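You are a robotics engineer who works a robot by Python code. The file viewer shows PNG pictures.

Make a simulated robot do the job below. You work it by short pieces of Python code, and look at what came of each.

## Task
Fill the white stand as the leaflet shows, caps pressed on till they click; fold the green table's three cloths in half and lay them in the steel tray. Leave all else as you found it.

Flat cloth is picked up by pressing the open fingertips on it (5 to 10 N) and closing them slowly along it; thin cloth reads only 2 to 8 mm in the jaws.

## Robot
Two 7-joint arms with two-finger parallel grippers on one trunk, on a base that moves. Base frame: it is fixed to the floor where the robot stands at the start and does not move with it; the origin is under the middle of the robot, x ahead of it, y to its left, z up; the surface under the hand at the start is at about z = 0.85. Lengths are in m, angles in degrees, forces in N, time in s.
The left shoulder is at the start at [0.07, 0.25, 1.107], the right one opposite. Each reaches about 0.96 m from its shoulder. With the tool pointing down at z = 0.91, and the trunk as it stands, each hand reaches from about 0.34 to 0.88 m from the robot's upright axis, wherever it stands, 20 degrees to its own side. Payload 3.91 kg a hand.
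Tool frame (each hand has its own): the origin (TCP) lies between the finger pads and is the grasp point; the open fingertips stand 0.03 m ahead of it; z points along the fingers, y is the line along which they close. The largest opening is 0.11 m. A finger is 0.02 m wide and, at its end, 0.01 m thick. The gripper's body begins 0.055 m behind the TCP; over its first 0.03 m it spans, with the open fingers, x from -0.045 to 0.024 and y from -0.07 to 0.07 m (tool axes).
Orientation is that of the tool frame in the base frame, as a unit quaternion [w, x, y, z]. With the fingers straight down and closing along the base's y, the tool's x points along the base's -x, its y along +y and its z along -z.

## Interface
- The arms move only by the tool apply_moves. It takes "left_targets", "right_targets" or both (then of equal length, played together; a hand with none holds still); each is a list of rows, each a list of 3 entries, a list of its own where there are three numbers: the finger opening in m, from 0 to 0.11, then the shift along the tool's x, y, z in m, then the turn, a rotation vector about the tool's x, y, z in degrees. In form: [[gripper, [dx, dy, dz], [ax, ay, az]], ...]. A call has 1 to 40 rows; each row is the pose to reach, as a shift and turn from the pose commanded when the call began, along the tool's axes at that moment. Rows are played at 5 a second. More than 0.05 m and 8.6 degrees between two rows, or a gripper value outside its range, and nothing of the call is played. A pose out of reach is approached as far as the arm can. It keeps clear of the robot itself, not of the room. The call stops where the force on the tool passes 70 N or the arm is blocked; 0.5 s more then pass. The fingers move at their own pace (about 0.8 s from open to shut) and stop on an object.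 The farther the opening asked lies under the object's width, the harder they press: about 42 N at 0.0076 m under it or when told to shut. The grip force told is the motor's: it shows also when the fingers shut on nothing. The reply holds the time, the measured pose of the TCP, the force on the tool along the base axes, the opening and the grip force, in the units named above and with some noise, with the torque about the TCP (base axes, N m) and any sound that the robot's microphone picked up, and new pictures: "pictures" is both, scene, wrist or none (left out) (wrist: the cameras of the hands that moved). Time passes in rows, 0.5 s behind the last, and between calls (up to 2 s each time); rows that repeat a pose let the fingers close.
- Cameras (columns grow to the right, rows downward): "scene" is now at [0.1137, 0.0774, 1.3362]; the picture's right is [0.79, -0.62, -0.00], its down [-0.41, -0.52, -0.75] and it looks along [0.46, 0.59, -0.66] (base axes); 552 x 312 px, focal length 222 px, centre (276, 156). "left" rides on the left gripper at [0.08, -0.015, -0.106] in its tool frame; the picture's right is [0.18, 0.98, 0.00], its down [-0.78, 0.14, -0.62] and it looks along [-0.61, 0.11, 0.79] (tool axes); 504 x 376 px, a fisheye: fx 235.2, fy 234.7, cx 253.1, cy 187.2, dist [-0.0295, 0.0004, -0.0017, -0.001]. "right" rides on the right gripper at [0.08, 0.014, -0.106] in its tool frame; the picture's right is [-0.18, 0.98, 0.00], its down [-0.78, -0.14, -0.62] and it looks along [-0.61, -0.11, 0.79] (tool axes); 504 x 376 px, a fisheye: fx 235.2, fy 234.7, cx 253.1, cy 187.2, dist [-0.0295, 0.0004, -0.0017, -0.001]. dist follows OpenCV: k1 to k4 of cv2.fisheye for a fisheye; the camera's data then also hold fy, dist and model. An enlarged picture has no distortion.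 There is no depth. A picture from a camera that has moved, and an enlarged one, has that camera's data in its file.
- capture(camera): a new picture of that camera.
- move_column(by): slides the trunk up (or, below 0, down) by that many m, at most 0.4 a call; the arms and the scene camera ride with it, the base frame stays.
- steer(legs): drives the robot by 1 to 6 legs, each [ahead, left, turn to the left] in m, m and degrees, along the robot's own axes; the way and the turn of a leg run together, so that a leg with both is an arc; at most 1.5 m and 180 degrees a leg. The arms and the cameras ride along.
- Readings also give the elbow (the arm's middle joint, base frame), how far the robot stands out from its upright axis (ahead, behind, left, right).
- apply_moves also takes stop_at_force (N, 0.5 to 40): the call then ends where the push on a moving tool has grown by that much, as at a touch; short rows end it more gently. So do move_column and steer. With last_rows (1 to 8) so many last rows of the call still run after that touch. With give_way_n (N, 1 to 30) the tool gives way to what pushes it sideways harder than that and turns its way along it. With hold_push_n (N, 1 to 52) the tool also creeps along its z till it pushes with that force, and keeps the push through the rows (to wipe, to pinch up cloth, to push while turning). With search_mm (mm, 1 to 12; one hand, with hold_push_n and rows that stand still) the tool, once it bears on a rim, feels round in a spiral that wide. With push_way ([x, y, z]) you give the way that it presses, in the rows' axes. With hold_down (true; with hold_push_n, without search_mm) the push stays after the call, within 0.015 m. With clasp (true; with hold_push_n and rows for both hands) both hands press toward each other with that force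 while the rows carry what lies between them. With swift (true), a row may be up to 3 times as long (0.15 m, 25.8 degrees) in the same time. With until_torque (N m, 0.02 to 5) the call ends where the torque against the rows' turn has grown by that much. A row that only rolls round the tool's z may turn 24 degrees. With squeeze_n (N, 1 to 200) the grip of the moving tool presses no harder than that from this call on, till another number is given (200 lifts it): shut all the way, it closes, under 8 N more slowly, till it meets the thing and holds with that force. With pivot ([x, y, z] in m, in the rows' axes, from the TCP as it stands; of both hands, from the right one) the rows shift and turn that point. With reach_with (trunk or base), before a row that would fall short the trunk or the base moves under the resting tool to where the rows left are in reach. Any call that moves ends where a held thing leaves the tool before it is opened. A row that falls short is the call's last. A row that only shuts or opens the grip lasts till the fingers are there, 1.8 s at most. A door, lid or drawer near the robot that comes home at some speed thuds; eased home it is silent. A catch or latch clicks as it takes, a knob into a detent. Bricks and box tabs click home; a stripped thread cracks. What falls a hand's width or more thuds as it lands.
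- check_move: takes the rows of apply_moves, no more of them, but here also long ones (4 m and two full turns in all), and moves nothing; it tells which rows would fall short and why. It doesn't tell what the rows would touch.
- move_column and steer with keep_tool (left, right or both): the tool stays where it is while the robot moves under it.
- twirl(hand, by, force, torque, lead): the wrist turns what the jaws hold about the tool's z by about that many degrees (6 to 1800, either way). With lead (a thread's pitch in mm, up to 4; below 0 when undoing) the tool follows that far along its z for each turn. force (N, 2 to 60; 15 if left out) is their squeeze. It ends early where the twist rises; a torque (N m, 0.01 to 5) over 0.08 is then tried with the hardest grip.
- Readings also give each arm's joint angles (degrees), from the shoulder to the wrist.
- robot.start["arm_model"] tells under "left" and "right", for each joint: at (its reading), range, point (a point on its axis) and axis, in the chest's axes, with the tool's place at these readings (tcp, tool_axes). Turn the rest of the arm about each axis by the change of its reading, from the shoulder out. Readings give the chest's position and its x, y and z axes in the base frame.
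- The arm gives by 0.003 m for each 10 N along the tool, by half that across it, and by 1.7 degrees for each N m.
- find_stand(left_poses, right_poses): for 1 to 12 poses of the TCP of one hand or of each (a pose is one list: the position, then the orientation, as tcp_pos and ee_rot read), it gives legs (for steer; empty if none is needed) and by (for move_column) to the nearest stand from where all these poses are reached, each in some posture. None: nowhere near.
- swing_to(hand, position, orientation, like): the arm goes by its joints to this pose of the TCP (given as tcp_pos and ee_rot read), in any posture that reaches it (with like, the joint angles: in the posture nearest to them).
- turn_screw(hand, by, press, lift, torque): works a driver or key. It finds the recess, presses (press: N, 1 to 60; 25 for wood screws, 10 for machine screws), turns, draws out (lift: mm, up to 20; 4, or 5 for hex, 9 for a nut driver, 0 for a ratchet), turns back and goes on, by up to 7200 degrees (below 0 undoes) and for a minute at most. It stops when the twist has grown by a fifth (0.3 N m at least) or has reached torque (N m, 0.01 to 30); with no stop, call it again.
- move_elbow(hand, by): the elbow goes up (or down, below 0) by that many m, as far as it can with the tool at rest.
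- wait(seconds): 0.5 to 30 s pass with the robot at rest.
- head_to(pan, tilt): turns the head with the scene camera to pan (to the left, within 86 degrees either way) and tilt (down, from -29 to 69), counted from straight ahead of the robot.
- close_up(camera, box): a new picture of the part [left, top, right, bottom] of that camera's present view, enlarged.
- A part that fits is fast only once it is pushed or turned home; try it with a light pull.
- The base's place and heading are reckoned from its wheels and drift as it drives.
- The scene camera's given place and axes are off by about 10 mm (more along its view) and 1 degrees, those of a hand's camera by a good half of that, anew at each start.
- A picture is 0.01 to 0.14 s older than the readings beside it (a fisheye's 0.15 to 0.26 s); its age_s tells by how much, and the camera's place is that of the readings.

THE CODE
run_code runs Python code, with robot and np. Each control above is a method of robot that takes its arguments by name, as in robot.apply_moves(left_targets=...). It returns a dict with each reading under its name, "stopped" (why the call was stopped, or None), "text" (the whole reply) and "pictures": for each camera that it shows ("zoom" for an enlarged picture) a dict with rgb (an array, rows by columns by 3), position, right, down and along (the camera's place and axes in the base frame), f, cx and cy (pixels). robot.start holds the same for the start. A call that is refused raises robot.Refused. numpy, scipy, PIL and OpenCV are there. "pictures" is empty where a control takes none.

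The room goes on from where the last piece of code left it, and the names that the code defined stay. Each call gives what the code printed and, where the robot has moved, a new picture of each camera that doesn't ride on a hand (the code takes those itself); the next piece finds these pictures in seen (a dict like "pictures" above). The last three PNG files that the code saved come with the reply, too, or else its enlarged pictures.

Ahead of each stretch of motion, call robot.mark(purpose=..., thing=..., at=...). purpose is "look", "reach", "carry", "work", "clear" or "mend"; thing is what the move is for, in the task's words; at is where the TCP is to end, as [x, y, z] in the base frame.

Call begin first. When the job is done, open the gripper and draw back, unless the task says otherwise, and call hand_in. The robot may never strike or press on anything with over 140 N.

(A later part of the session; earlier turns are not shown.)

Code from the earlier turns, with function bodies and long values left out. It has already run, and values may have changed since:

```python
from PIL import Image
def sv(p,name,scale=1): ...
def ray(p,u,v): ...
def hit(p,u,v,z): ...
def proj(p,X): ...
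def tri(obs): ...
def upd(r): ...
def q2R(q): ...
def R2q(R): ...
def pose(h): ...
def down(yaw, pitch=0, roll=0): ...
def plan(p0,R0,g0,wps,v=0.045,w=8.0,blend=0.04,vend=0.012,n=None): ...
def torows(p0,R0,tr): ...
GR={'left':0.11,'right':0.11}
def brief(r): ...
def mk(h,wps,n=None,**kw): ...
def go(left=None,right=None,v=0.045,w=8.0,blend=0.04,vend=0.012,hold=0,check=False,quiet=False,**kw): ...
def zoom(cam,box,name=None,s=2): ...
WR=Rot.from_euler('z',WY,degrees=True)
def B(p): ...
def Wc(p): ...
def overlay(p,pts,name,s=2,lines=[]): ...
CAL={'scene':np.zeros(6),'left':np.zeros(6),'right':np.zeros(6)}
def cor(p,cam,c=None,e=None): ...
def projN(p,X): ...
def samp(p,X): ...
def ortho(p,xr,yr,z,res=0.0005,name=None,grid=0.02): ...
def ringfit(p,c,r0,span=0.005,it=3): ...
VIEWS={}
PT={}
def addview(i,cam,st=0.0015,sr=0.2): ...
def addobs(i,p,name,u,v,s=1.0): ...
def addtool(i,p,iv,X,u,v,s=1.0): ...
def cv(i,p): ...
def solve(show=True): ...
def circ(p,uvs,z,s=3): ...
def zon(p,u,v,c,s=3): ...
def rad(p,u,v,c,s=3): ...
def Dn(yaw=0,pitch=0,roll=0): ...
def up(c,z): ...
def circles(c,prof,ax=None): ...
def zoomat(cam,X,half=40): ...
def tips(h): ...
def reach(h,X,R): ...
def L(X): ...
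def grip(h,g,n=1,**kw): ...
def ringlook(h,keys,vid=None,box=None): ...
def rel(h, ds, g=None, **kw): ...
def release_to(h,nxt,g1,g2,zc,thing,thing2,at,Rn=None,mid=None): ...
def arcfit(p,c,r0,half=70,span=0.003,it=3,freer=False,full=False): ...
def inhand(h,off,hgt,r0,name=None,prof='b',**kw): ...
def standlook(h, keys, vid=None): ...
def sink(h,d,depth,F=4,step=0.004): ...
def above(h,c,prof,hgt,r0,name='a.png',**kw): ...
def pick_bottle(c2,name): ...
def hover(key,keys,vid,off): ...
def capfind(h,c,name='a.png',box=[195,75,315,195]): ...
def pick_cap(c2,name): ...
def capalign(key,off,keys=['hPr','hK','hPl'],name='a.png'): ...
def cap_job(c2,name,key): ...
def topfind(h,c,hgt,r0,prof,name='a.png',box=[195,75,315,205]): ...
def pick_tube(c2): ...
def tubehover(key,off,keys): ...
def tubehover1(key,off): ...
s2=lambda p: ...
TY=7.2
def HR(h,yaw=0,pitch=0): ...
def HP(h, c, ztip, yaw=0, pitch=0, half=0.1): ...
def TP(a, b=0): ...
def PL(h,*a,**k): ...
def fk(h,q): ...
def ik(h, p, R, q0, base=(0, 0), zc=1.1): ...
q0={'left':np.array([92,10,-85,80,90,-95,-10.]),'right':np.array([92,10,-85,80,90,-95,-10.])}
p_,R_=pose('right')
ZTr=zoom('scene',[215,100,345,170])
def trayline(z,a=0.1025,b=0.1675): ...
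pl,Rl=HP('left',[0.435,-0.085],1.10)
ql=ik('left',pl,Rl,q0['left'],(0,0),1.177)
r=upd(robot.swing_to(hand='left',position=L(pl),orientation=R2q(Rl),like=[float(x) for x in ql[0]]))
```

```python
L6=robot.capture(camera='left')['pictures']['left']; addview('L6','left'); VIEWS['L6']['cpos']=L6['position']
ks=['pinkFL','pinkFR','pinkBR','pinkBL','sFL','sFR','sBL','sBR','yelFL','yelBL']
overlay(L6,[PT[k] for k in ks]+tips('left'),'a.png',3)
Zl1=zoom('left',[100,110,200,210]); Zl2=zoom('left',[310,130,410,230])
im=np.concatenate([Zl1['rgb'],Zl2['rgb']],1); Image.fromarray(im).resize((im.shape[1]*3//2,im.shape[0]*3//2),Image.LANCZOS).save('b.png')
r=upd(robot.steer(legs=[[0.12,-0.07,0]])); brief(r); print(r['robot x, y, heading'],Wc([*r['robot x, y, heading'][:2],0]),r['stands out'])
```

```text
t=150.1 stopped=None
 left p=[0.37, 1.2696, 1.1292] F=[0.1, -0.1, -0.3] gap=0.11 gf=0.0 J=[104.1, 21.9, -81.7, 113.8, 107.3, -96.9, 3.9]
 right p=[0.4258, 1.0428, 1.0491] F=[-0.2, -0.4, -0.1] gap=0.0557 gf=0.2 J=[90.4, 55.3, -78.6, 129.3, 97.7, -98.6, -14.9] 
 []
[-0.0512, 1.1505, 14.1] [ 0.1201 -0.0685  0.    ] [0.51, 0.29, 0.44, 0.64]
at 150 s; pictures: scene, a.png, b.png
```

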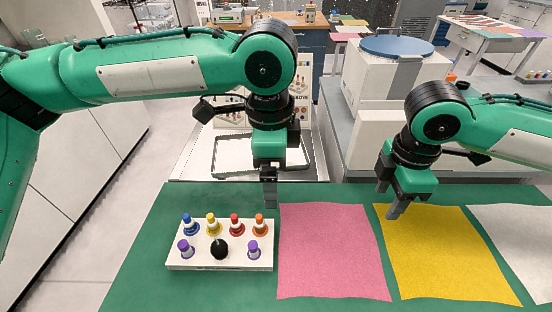

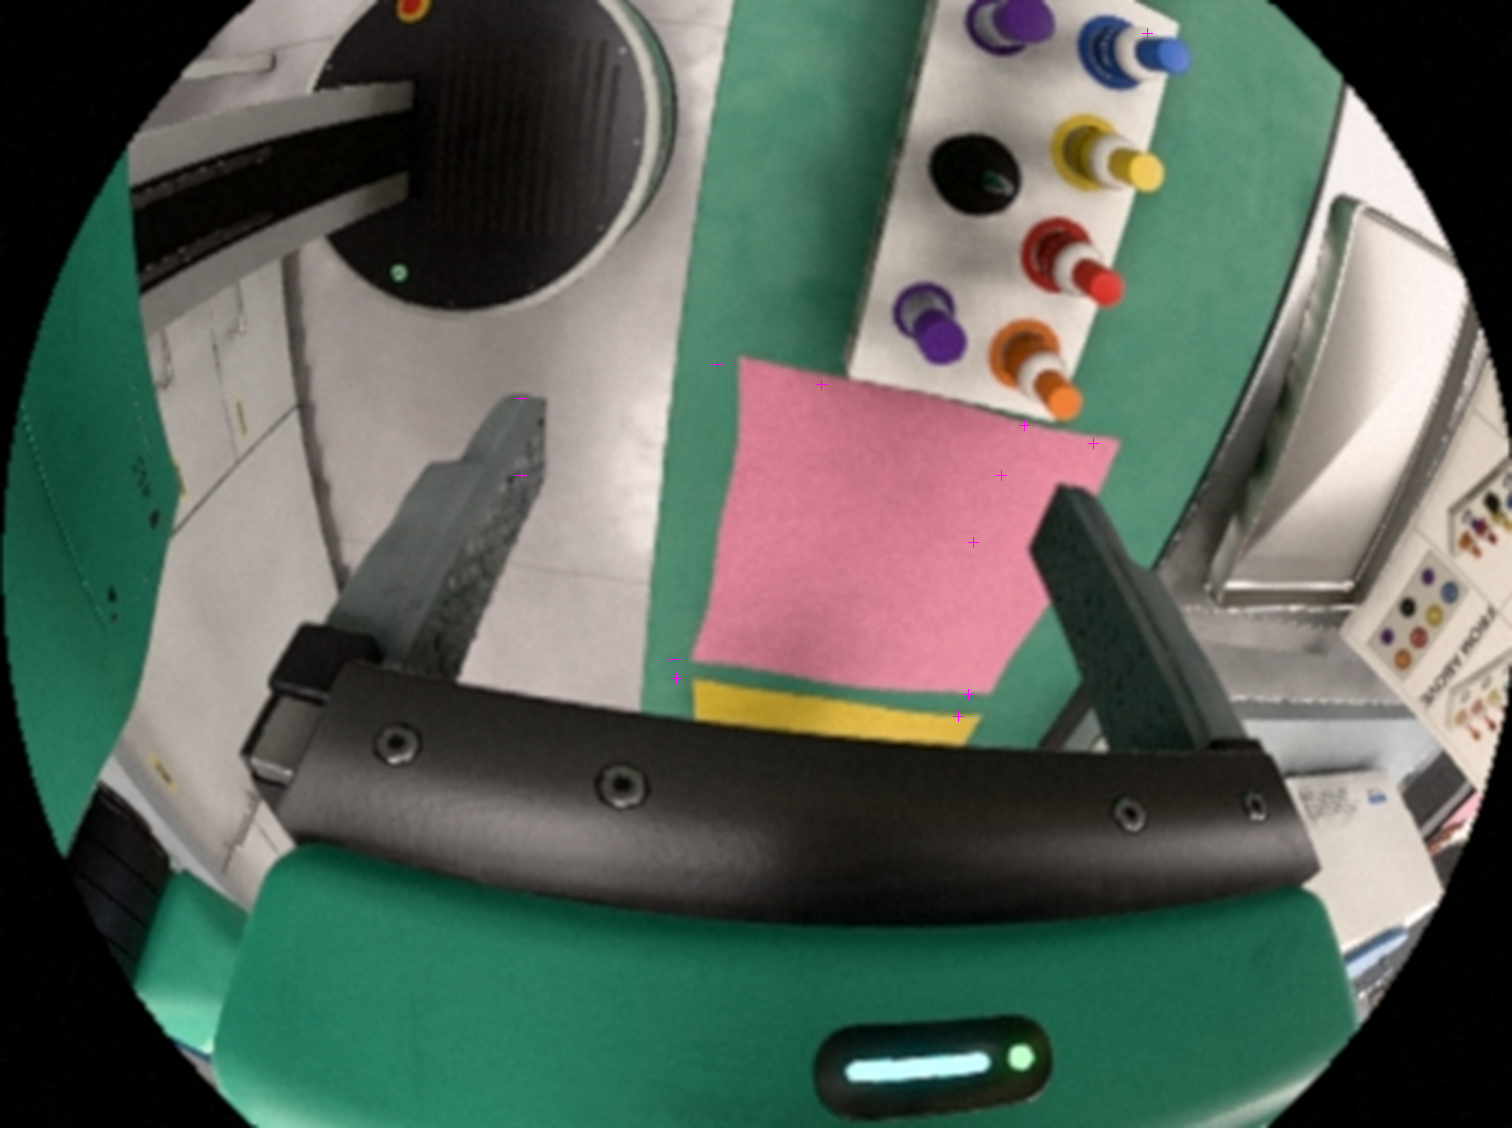

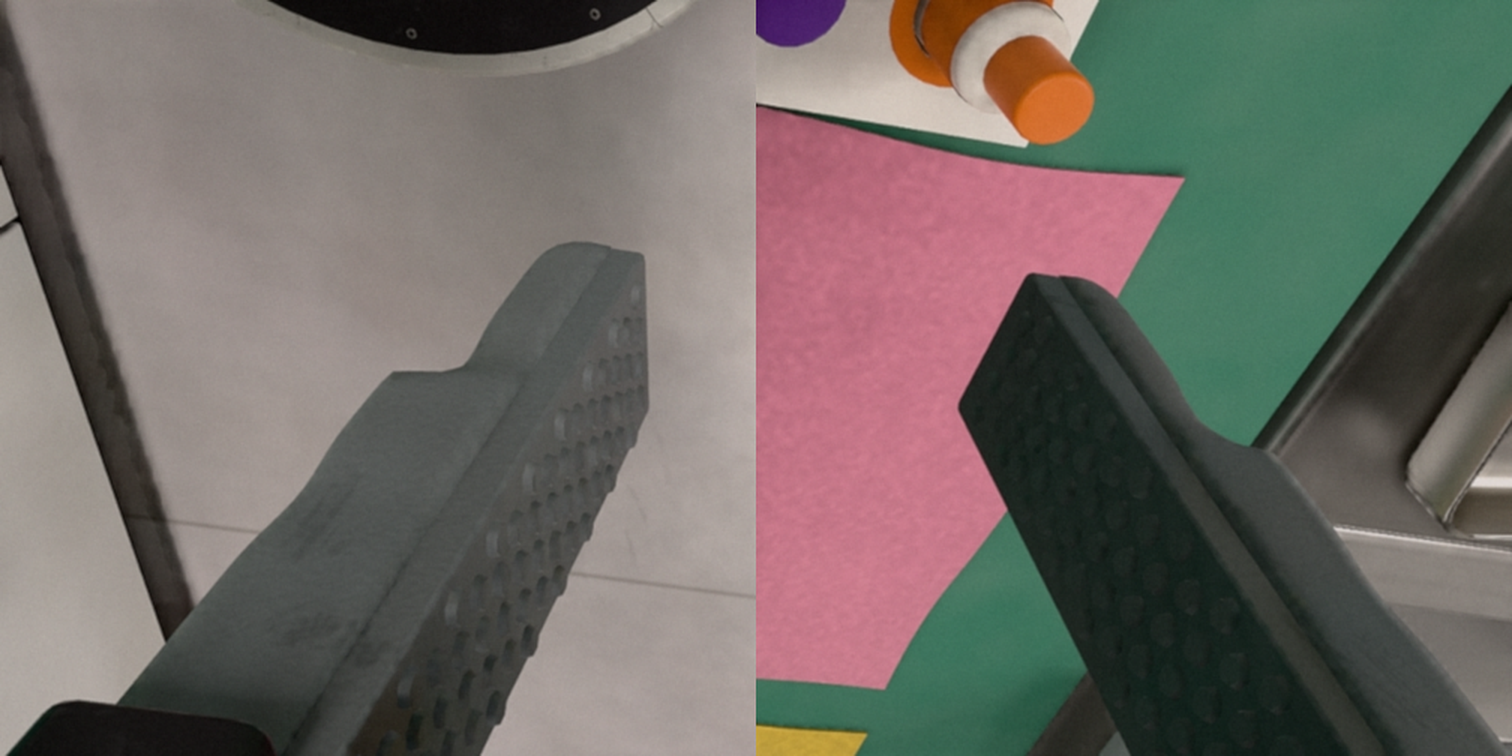

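```python
for k,(u,v) in dict(pinkFL=(740,356),pinkFR=(692,660),yelFL=(693,680),sFR=(849,374),sBL=(1179,24)).items(): addobs('L6',L6,k,u/3,v/3,0.7)
for k,(u,v) in dict(pinkBL=(1185,178),pinkBR=(886,689),yelBL=(868,733),sBR=(1027,147)).items(): addobs('L6',Zl2,k,(u-756)/1.5,v/1.5,1.2)
addtool('L6',Zl1,'L6',[0.0092,-0.055,0.03],645/1.5,253/1.5,2); addtool('L6',Zl1,'L6',[-0.0092,-0.055,0.03],650/1.5,408/1.5,2.5)
addtool('L6',Zl2,'L6',[0.0092,0.055,0.03],(1028-756)/1.5,273/1.5,2); addtool('L6',Zl2,'L6',[-0.0092,0.055,0.03],(958-756)/1.5,407/1.5,2)
VIEWS['L6']['st']=0.003; VIEWS['L6']['sr']=np.radians(0.3)
CAL0={k:v.copy() for k,v in CAL.items()}
solve()
S6=robot.capture(camera='scene')['pictures']['scene']; L7=robot.capture(camera='left')['pictures']['left']; R7=robot.capture(camera='right')['pictures']['right']
a=ortho(cor(S6,'scene'),(0.38,0.72),(-0.36,0.0),0.851,res=0.0006,name='t1.png',grid=0.025)
b=ortho(cor(L7,'left'),(0.38,0.72),(-0.36,0.0),0.851,res=0.0006,name='t2.png',grid=0.025)
c=ortho(cor(R7,'right'),(0.38,0.72),(-0.36,0.0),0.851,res=0.0006,name='t3.png',grid=0.025)
import os
def cat(names,out):
    Image.fromarray(np.concatenate([np.array(Image.open(n)) for n in names],1)).save(out)
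    for n in names: os.remove(n)
cat(['t1.png','t2.png','t3.png'],'a.png')
print({k:Wc(PT[k]) for k in ['pinkFL','pinkFR','pinkBL','pinkBR']})
```

```text
res S2 pinkBR [-1.4386 -0.6024]
  tool R2 [ 0.0092 -0.055   0.03  ] [0.0552 2.225 ]
  tool R2 [-0.0092 -0.055   0.03  ] [-1.6107 -0.5989]
  tool R2 [0.0092 0.055  0.03  ] [0.1565 2.7137]
  tool R2 [-0.0092  0.055   0.03  ] [ 0.4247 -2.8362]
  tool S2 [-0.0092 -0.055   0.03  ] [ 0.7465 -0.8345]
  tool S2 [ 0.0092 -0.055   0.03  ] [-0.8505 -0.6905]
  tool S2 [0.0092 0.055  0.03  ] [1.2028 0.0813]
  tool R3 [ 0.0092 -0.0275  0.03  ] [ 1.9807 -0.9504]
  tool R3 [-0.0092 -0.0275  0.03  ] [ 1.683  -1.6876]
  tool R3 [0.0092 0.0275 0.03  ] [-1.9562 -0.4494]
  tool L6 [ 0.0092 -0.055   0.03  ] [0.3668 1.1291]
  tool L6 [-0.0092 -0.055   0.03  ] [-0.8102 -1.5166]
  tool L6 [0.0092 0.055  0.03  ] [-0.1845  0.9661]
  tool L6 [-0.0092  0.055   0.03  ] [ 0.2031 -1.5461]
cost 24.387412909929083 {'stand': np.float64(0.8791095640297147), 'table': np.float64(0.8506463484533688), 'btop': np.float64(0.9247310985653924), 'ctop': np.float64(0.8714461648860142), 'ttop': np.float64(0.9133506652460559), 'ktop': np.float64(0.8852984860875811)}
scene [ 4.1304 -9.1307  2.4061] [-0.1797 -1.5268 -0.1788]
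left [-8.5052 -2.6654 11.2905] [-0.1348 -0.4561 -0.0237]
right [1.9209 0.0782 2.8497] [0.0361 0.3669 0.1676]
S2 [ 0.0278 -0.0156  0.0167] [0.0024 0.0007 0.0037]
R2 [ 0.5834  0.5603 -0.4221] [ 0.1383 -0.0456  0.0048]
R3 [-0.5241  0.4307  0.5946] [-0.0427  0.0355 -0.025 ]
R4 [ 0.0272  0.5285 -0.8728] [0.0578 0.0142 0.0025]
R5 [-0.0995 -0.4751  0.033 ] [-0.0257 -0.0029 -0.0127]
R6 [-0.0163 -0.7038  0.3938] [-0.0284 -0.0128  0.004 ]
R7 [ 0.0613  0.058  -0.0006] [ 0.0214  0.0003 -0.0095]
L6 [-1.171  -1.0416  0.4059] [-0.1763  0.0517 -0.1332]
{'pinkFL': array([ 0.424 , -0.061 ,  0.8506]), 'pinkFR': array([ 0.4252, -0.309 ,  0.8507]), 'pinkBL': array([ 0.6758, -0.0625,  0.8513]), 'pinkBR': array([ 0.677 , -0.3116,  0.8503])}
at 150 s; pictures: a.png
```

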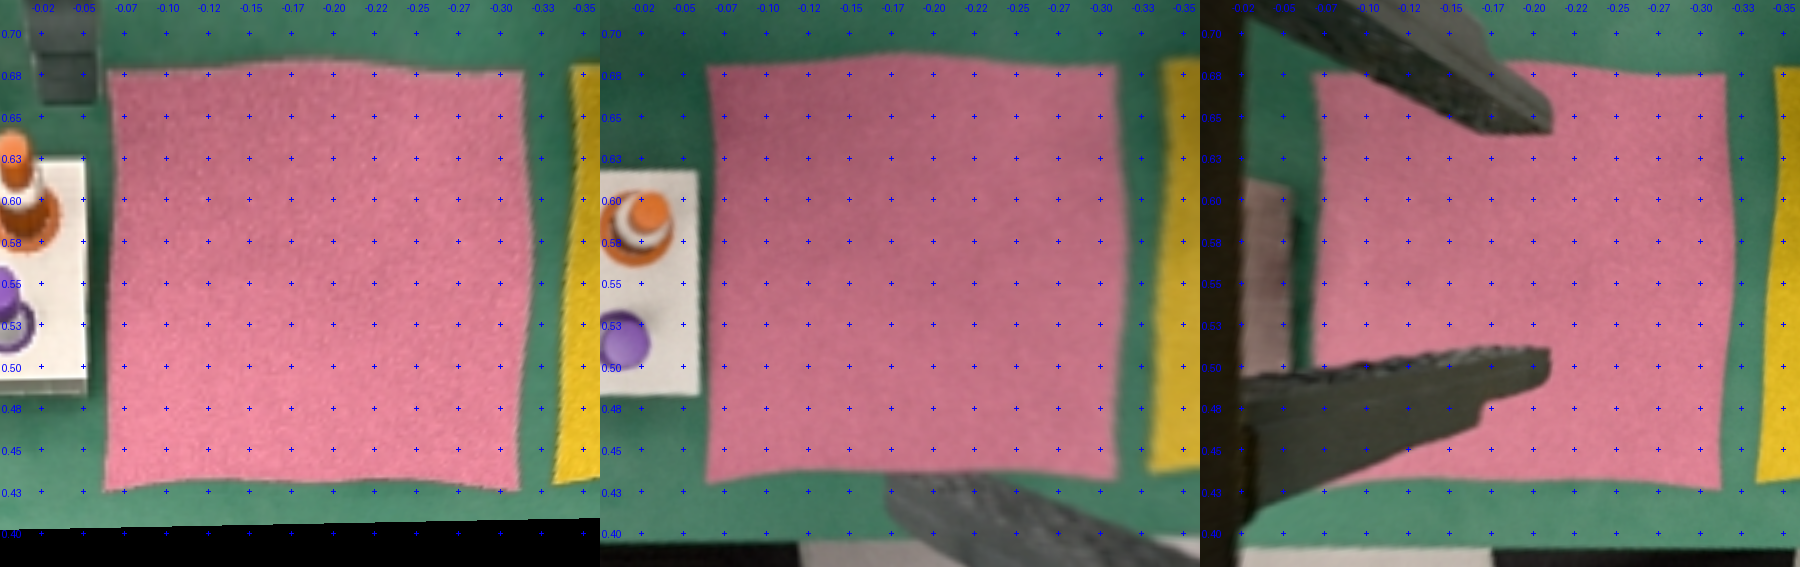

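```python
def TIP(h,xy,z,yaw=0,pitch=0):
    R=HR(h,yaw,pitch); return B([xy[0],xy[1],z])-R.apply([0,0,0.03]),R
def tipW(h):
    p,R=pose(h); return Wc(p+R.apply([0,0,0.03]))
aL,aR=[0.556,-0.090],[0.554,-0.294]
GR['left']=0.11
robot.mark(purpose='reach',thing='pink cloth',at=L(TIP('right',aR,0.851)[0]))
Lw=[(*TIP('left',aL,1.0),0.07,0.04),(*TIP('left',aL,0.859),0.056)]
Rw=[(*TIP('right',aR,0.96),0.056,0.04),(*TIP('right',aR,0.859),0.056)]
c_=go(left=Lw,right=Rw,v=0.035,vend=0.005,check=True)
assert 'every row' in c_['text']
r=go(left=Lw,right=Rw,v=0.035,vend=0.005)
print(tipW('left'),tipW('right'),r['left_elbow'],r['right_elbow'])
def both(name,s=1.8):
    a=robot.capture(camera='left')['pictures']['left']; b=robot.capture(camera='right')['pictures']['right']
    im=np.concatenate([a['rgb'],b['rgb']],1); Image.fromarray(im).resize((int(im.shape[1]*s),int(im.shape[0]*s)),Image.LANCZOS).save(name); return a,b
a,b=both('a.png')
Zs=zoom('scene',[190,150,430,312],'b.png',2.5)
```

```text
9 every row is in reach
t=152.9 stopped=None
 left p=[0.3763, 1.2353, 0.889] F=[0.1, -0.2, -0.1] gap=0.056 gf=0.0 J=[84.8, 16.3, -99.8, 112.6, 80.8, -81.5, 7.4]
 right p=[0.4235, 1.0378, 0.8896] F=[-0.2, -0.2, 0.1] gap=0.0557 gf=0.1 J=[74.1, 56.2, -88.8, 128.5, 75.5, -86.2, -17.2] 
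 ["left joints allow a turn about the tool's z of: [180.0, -170.0]", "right joints allow a turn about the tool's z of: [190.0, -150.0]"]
[ 0.5554 -0.0897  0.859 ] [ 0.5533 -0.2927  0.8596] [0.309, 1.5959, 1.1379] [0.38, 0.6709, 1.1119]
at 153 s; pictures: scene, a.png, b.png
```

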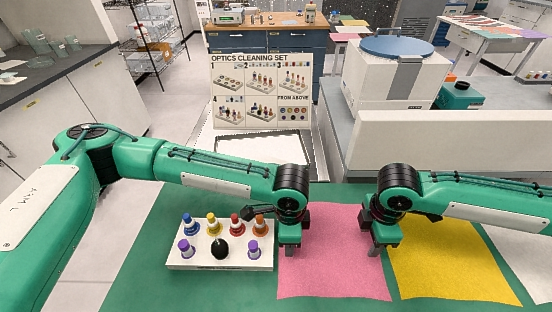

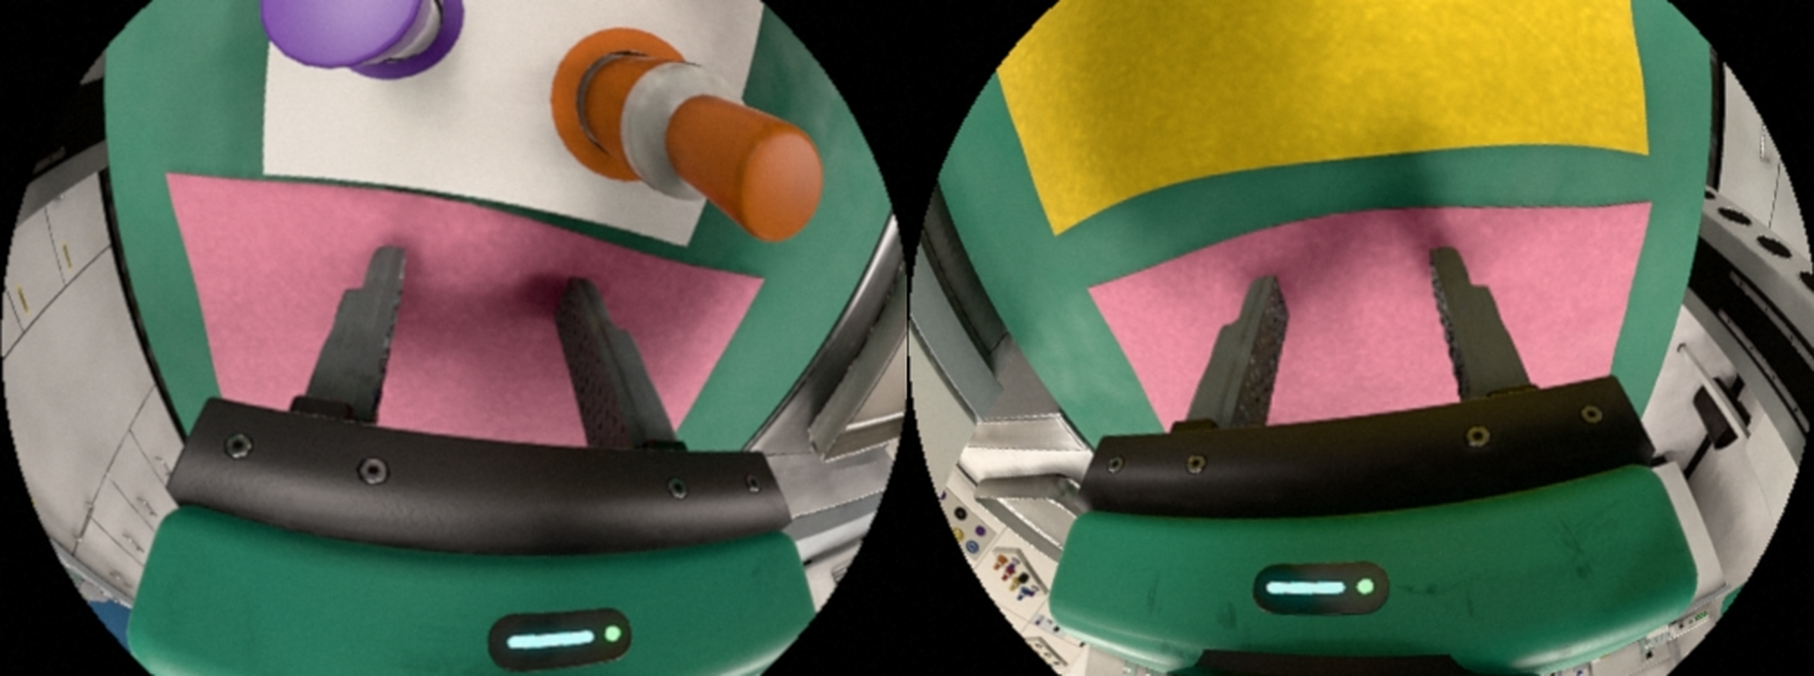

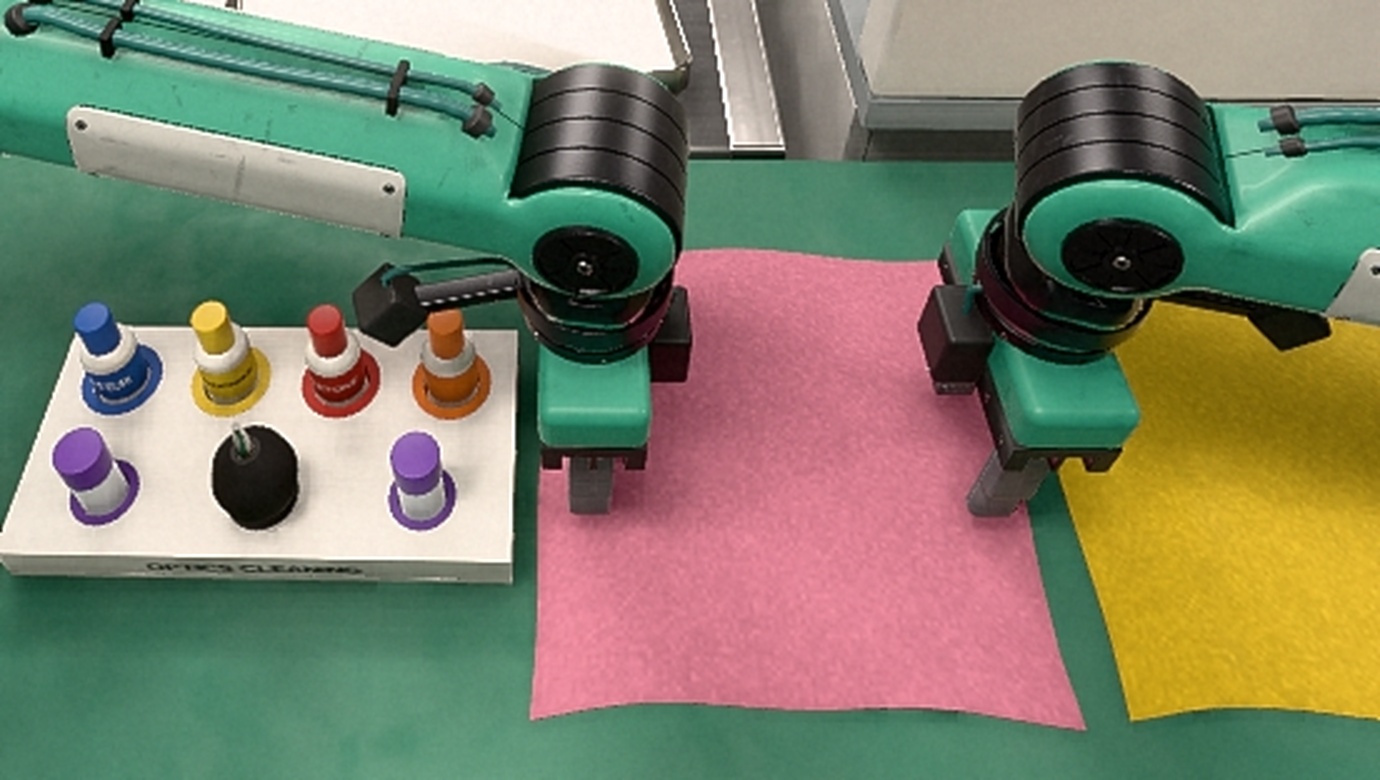

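```python
ca,cb=cor(a,'left'),cor(b,'right')
cl=[Wc(hit(ca,u/1.8,v/1.8,0.851)) for u,v in[(166,173),(764,279)]]; cr=[Wc(hit(cb,u/1.8-504,v/1.8,0.851)) for u,v in[(1088,288),(1651,202)]]
print(cl,np.mean(cl,0),cr,np.mean(cr,0))
for h in('left','right'): print(h,np.degrees(WR.inv().apply((pose(h)[1]*HR(h).inv()).as_rotvec())))
def pinch(dl=(0,0),dr=(0,0),dz=0.005,F=7,g0=0.056,lead=5,step=0.005):
    A={}
    gs=list(np.arange(g0-step,0.003,-step))+[0.0]
    for h,d in(('left',dl),('right',dr)):
        R0=pose(h)[1]; s=[float(x) for x in R0.inv().apply(WR.apply([d[0],d[1],-dz]))]
        A[h+'_targets']=[[g0,s,[0,0,0]]]*lead+[[float(g),s,[0,0,0]] for g in gs]+[[0.0,s,[0,0,0]]]
    r=upd(robot.apply_moves(**A,hold_push_n=F)); GR['left']=GR['right']=0.0; brief(r); print(tipW('left'),tipW('right')); return r
```

```text
[array([ 0.4291, -0.0625,  0.851 ]), array([ 0.6783, -0.0632,  0.851 ])] [ 0.5537 -0.0629  0.851 ] [array([ 0.674 , -0.3122,  0.851 ]), array([ 0.4244, -0.3095,  0.851 ])] [ 0.5492 -0.3109  0.851 ]
left [-0.0706  0.0903  0.2199]
right [0.0197 0.1608 0.1295]
at 153 s; pictures: none, as the robot has not moved
```

```python
robot.mark(purpose='work',thing='pink cloth',at=L(TIP('right',aR,0.851)[0]))
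r=pinch(dr=(-0.0015,-0.001))
a,b=both('a.png')
Zs=zoom('scene',[190,150,430,312],'b.png',2.5)
```

```text
t=158.9 stopped=None
 left p=[0.3766, 1.2352, 0.8814] F=[0.4, 0.1, 7.6] gap=0.0022 gf=42.5 J=[84.0, 16.1, -100.3, 112.1, 79.7, -81.2, 7.3]
 right p=[0.4209, 1.0368, 0.8826] F=[-2.2, 1.2, 4.7] gap=0.0022 gf=40.3 J=[73.2, 56.1, -89.1, 128.4, 74.5, -86.0, -16.9] 
 ["left joints allow a turn about the tool's z of: [180.0, -180.0]", "right joints allow a turn about the tool's z of: [190.0, -150.0]"]
[ 0.5559 -0.0898  0.8514] [ 0.5506 -0.2932  0.8526]
at 159 s; pictures: scene, a.png, b.png
```

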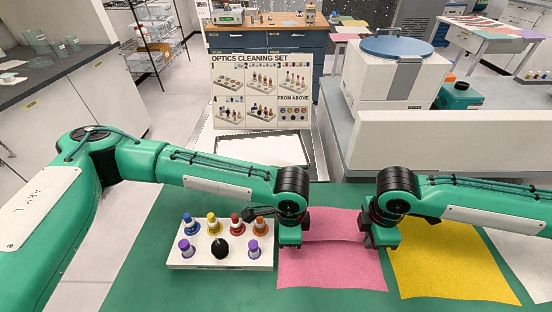

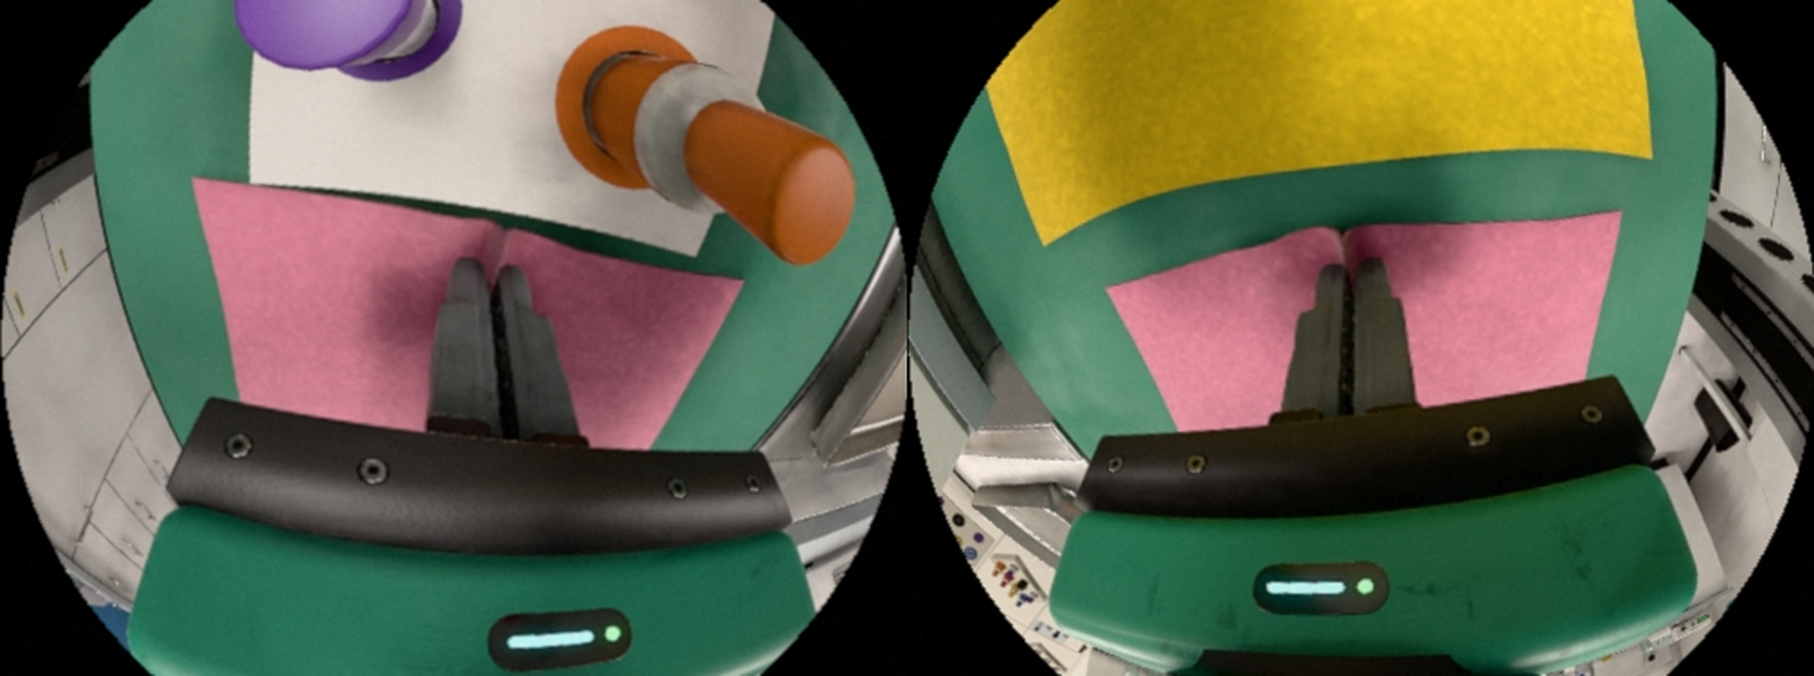

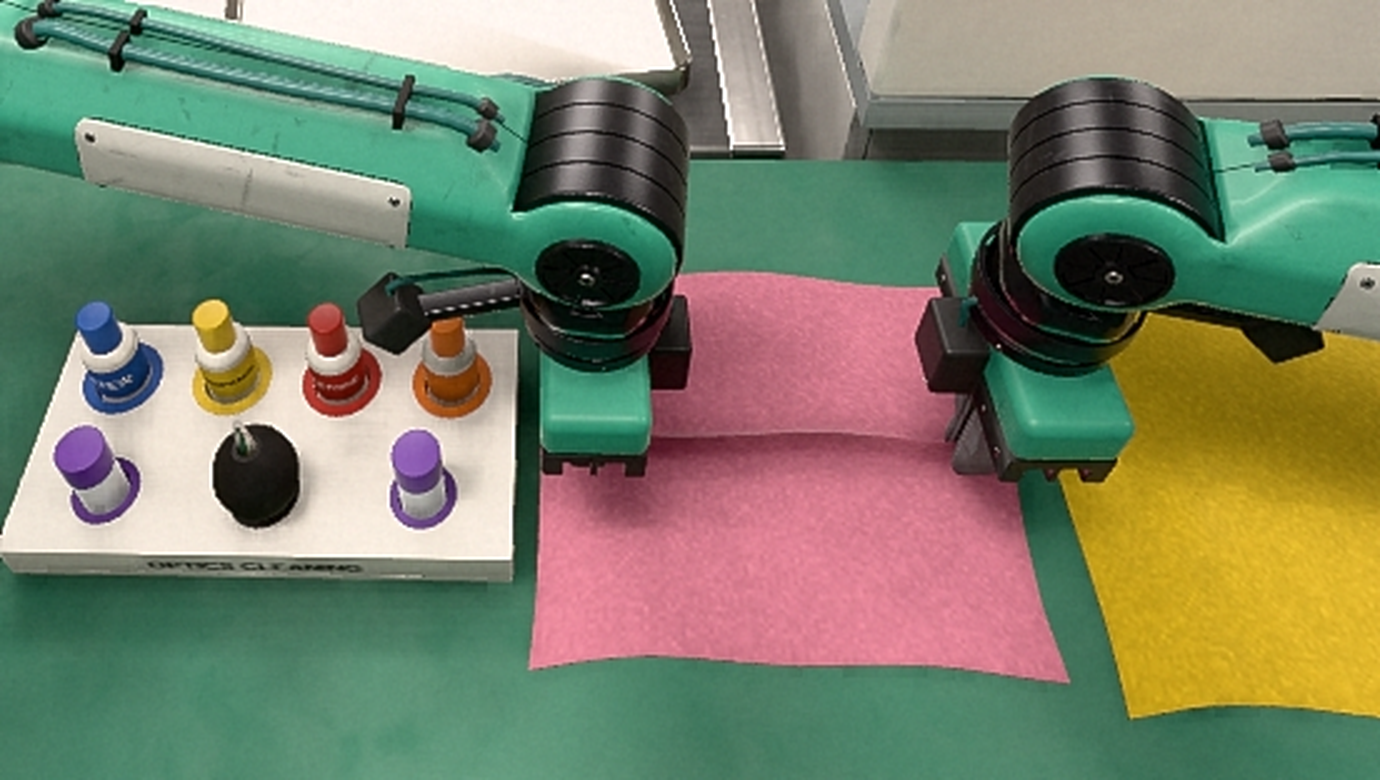

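```python
tl,tr=tipW('left'),tipW('right')
robot.mark(purpose='work',thing='pink cloth',at=L(TIP('right',tr[:2],1.01)[0]))
r=go(left=[(*TIP('left',tl[:2],1.012),0.0)],right=[(*TIP('right',tr[:2],1.012),0.0)],v=0.022,vend=0.01)
print(tipW('left'),tipW('right'))
a,b=both('a.png')
Zs=zoom('scene',[190,130,450,300],'b.png',2.5)
```

```text
t=161.2 stopped=None
 left p=[0.3771, 1.2355, 1.039] F=[0.2, -0.8, -0.1] gap=0.0022 gf=41.1 J=[96.3, 17.1, -87.6, 113.6, 97.5, -91.2, 6.6]
 right p=[0.4221, 1.0357, 1.0403] F=[-0.6, 0.1, 0.0] gap=0.0022 gf=40.1 J=[88.3, 56.6, -77.6, 130.4, 96.2, -98.7, -15.6] 
 ["left joints allow a turn about the tool's z of: [170.0, -210.0]", "right joints allow a turn about the tool's z of: [190.0, -150.0]"]
[ 0.556  -0.0897  1.009 ] [ 0.5516 -0.2943  1.0103]
at 162 s; pictures: scene, a.png, b.png
```

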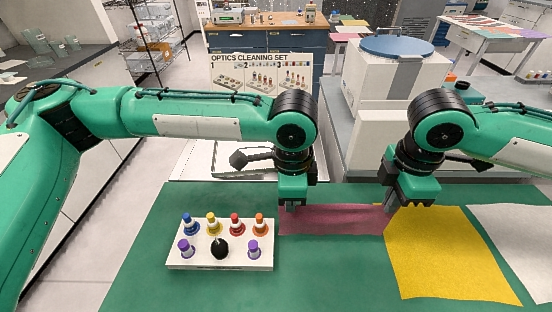

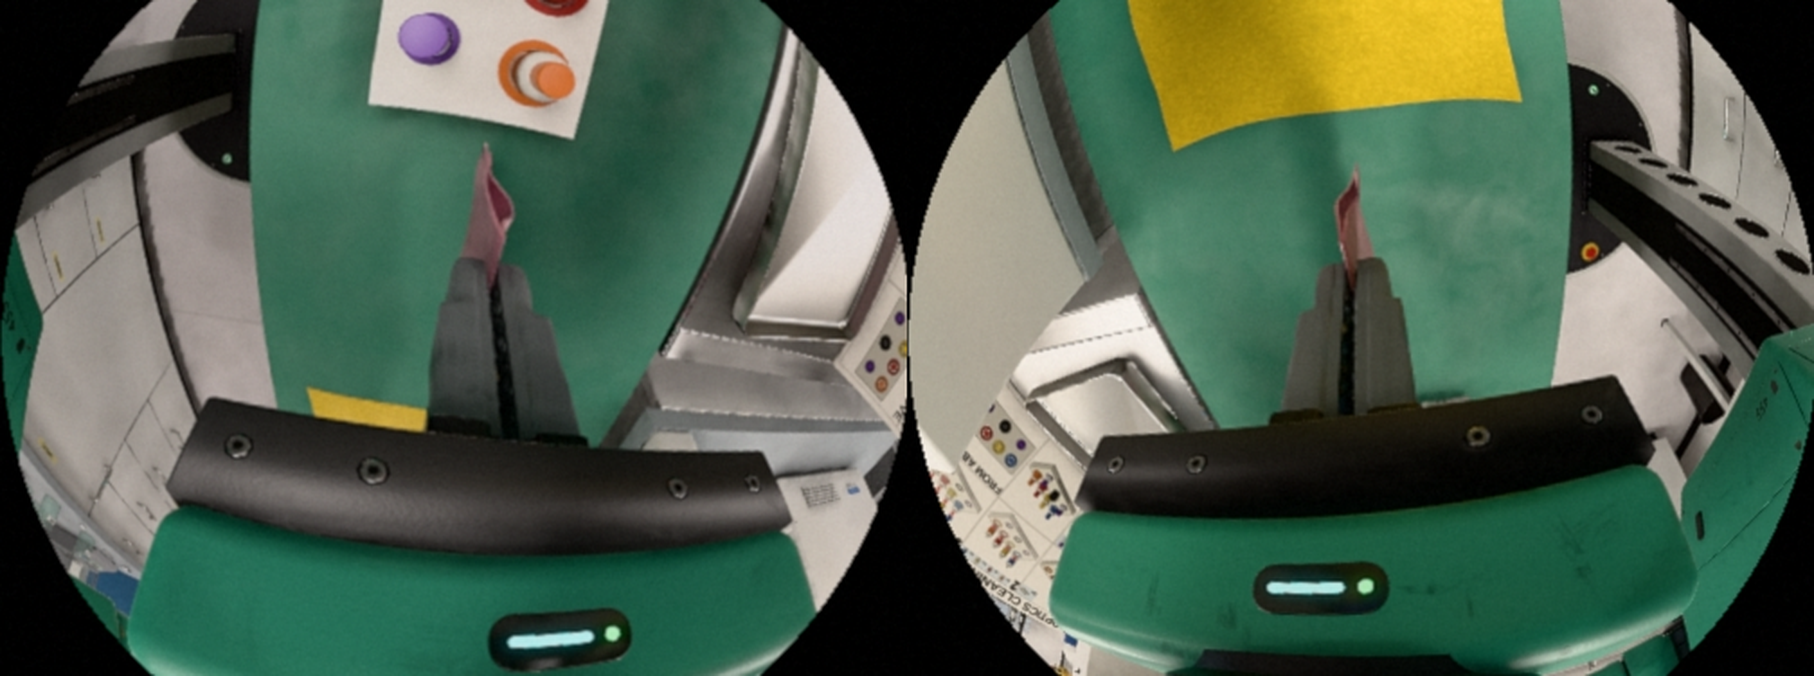

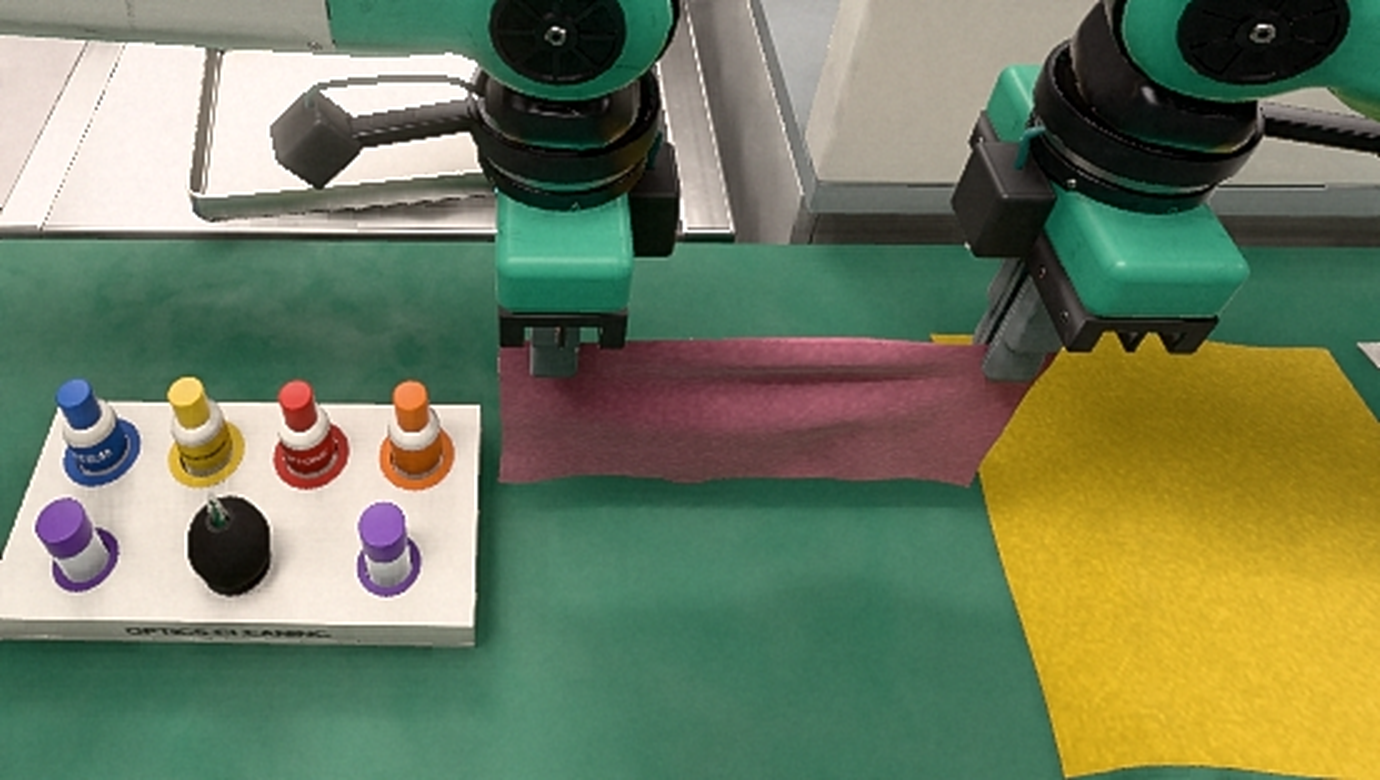

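```python
q=cor(Zs,'scene')
def onx(q,u,v,x):
    o,d=ray(q,u,v); o=Wc(o); d=WR.inv().apply(d); return o+d*(x-o[0])/d[0]
print([onx(q,u/2.5,v/2.5,0.554) for u,v in[(501,482),(700,482),(970,486),(500,348),(800,338)]])
HALF=np.linalg.norm((tipW('left')-tipW('right'))[:2])/2; print(HALF)
def W2(lst):
    # lst of (centre xy, ztip, yaw, pitch, grip[, blend])
    return {h:[(*HP(h,e[0],e[1],e[2],e[3],HALF),*e[4:]) for e in lst] for h in('left','right')}
Wp=W2([([0.68,-0.165],1.025,2,6,0,0.07),([0.83,-0.01],1.025,TY,18,0,0.07),(TP(0.07),1.0,TY,25,0,0.02),(TP(0.07),0.974,TY,25,0)])
c_=go(**Wp,v=0.035,vend=0.006,check=True)
assert 'every row' in c_['text']
robot.mark(purpose='carry',thing='pink cloth',at=L(HP('right',TP(-0.04),0.858,TY,30,HALF)[0]))
r=go(**Wp,v=0.035,vend=0.006)
print(tipW('left'),tipW('right'))
a,b=both('a.png')
Zs=zoom('scene',[190,100,350,200],'b.png',2.5)
```

```text
[array([ 0.554 , -0.0651,  0.8891]), array([ 0.554 , -0.1721,  0.892 ]), array([ 0.554 , -0.3156,  0.8917]), array([ 0.554 , -0.0656,  1.0132]), array([ 0.554 , -0.2007,  1.0232])]
0.1023307720615282
16 every row is in reach
t=166.5 stopped=None
 left p=[0.6991, 1.533, 1.003] F=[0.1, -0.1, -0.5] gap=0.0025 gf=42.1 J=[92.5, 25.1, -94.0, 66.0, 73.6, -71.8, -38.7]
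 right p=[0.7708, 1.345, 1.0022] F=[-0.2, -0.4, 0.3] gap=0.0022 gf=40.6 J=[87.5, 3.9, -82.8, 46.4, 68.7, -72.6, -53.4] 
 ["left joints allow a turn about the tool's z of: [130.0, -220.0]", "right joints allow a turn about the tool's z of: [230.0, -120.0]"]
[0.9532 0.1228 0.9758] [ 0.9773 -0.0768  0.975 ]
at 167 s; pictures: scene, a.png, b.png
```

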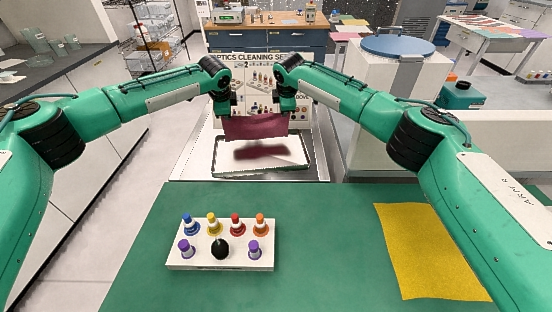

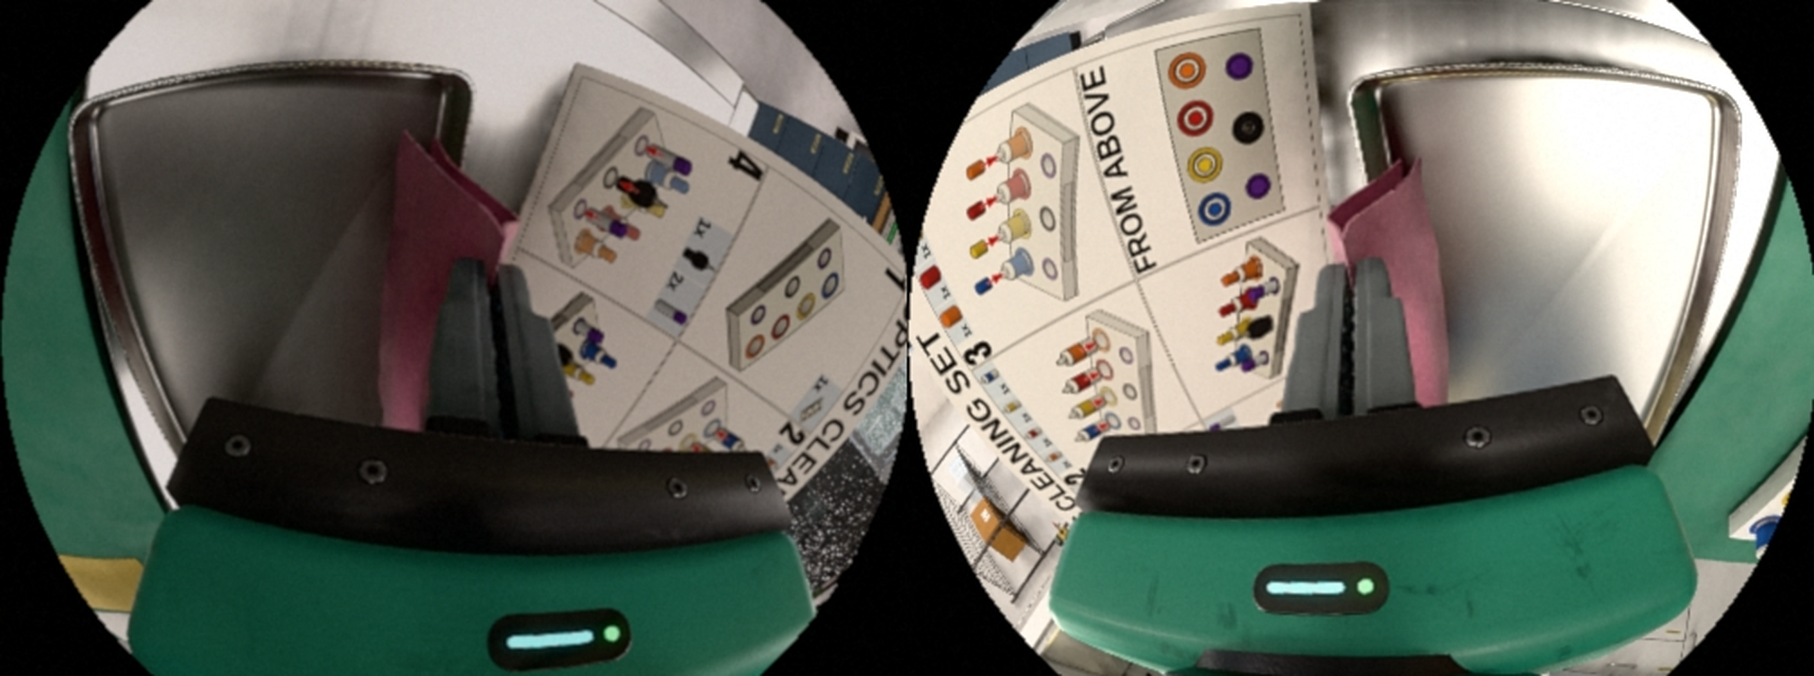

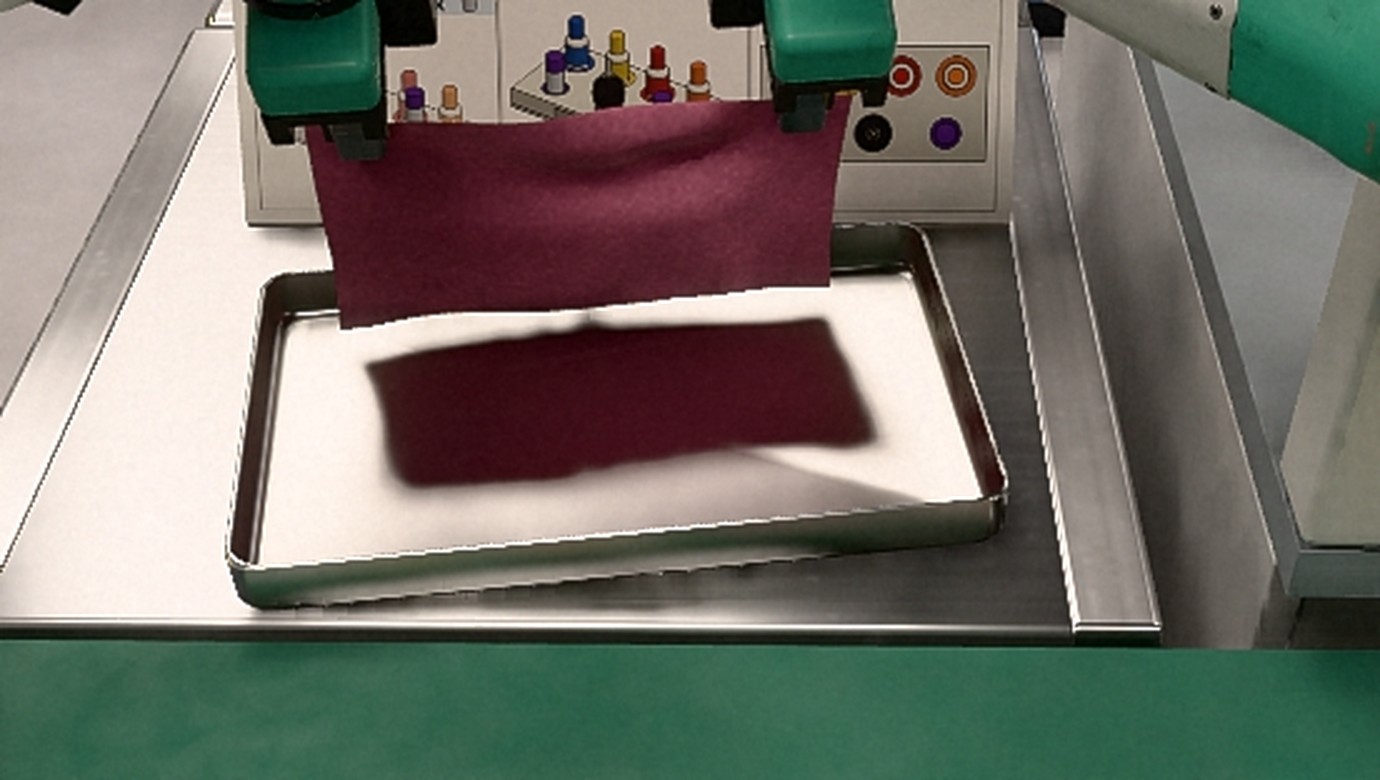

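```python
Wp=W2([(TP(0.048),0.962,TY,25,0,0.01),(TP(-0.048),0.870,TY,30,0,0.006),(TP(-0.052),0.862,TY,30,0)])
c_=go(**Wp,v=0.015,vend=0.004,check=True)
assert 'every row' in c_['text']
r=go(**Wp,v=0.015,vend=0.004)
print(tipW('left'),tipW('right'))
a,b=both('a.png')
Zs=zoom('scene',[190,100,350,200],'b.png',2.5)
```

```text
13 every row is in reach
t=170.6 stopped=None
 left p=[0.5819, 1.4895, 0.8883] F=[0.5, -1.1, -0.3] gap=0.0025 gf=41.7 J=[84.3, 35.8, -99.9, 95.8, 53.5, -67.7, -12.5]
 right p=[0.6569, 1.2977, 0.8879] F=[-0.7, 0.8, 0.2] gap=0.0022 gf=40.8 J=[78.4, 19.7, -91.1, 83.5, 52.5, -68.8, -25.7] 
 ["left joints allow a turn about the tool's z of: [180.0, -250.0]", "right joints allow a turn about the tool's z of: [250.0, -160.0]"]
[0.8314 0.109  0.8624] [ 0.8577 -0.0952  0.8619]
at 171 s; pictures: scene, a.png, b.png
```

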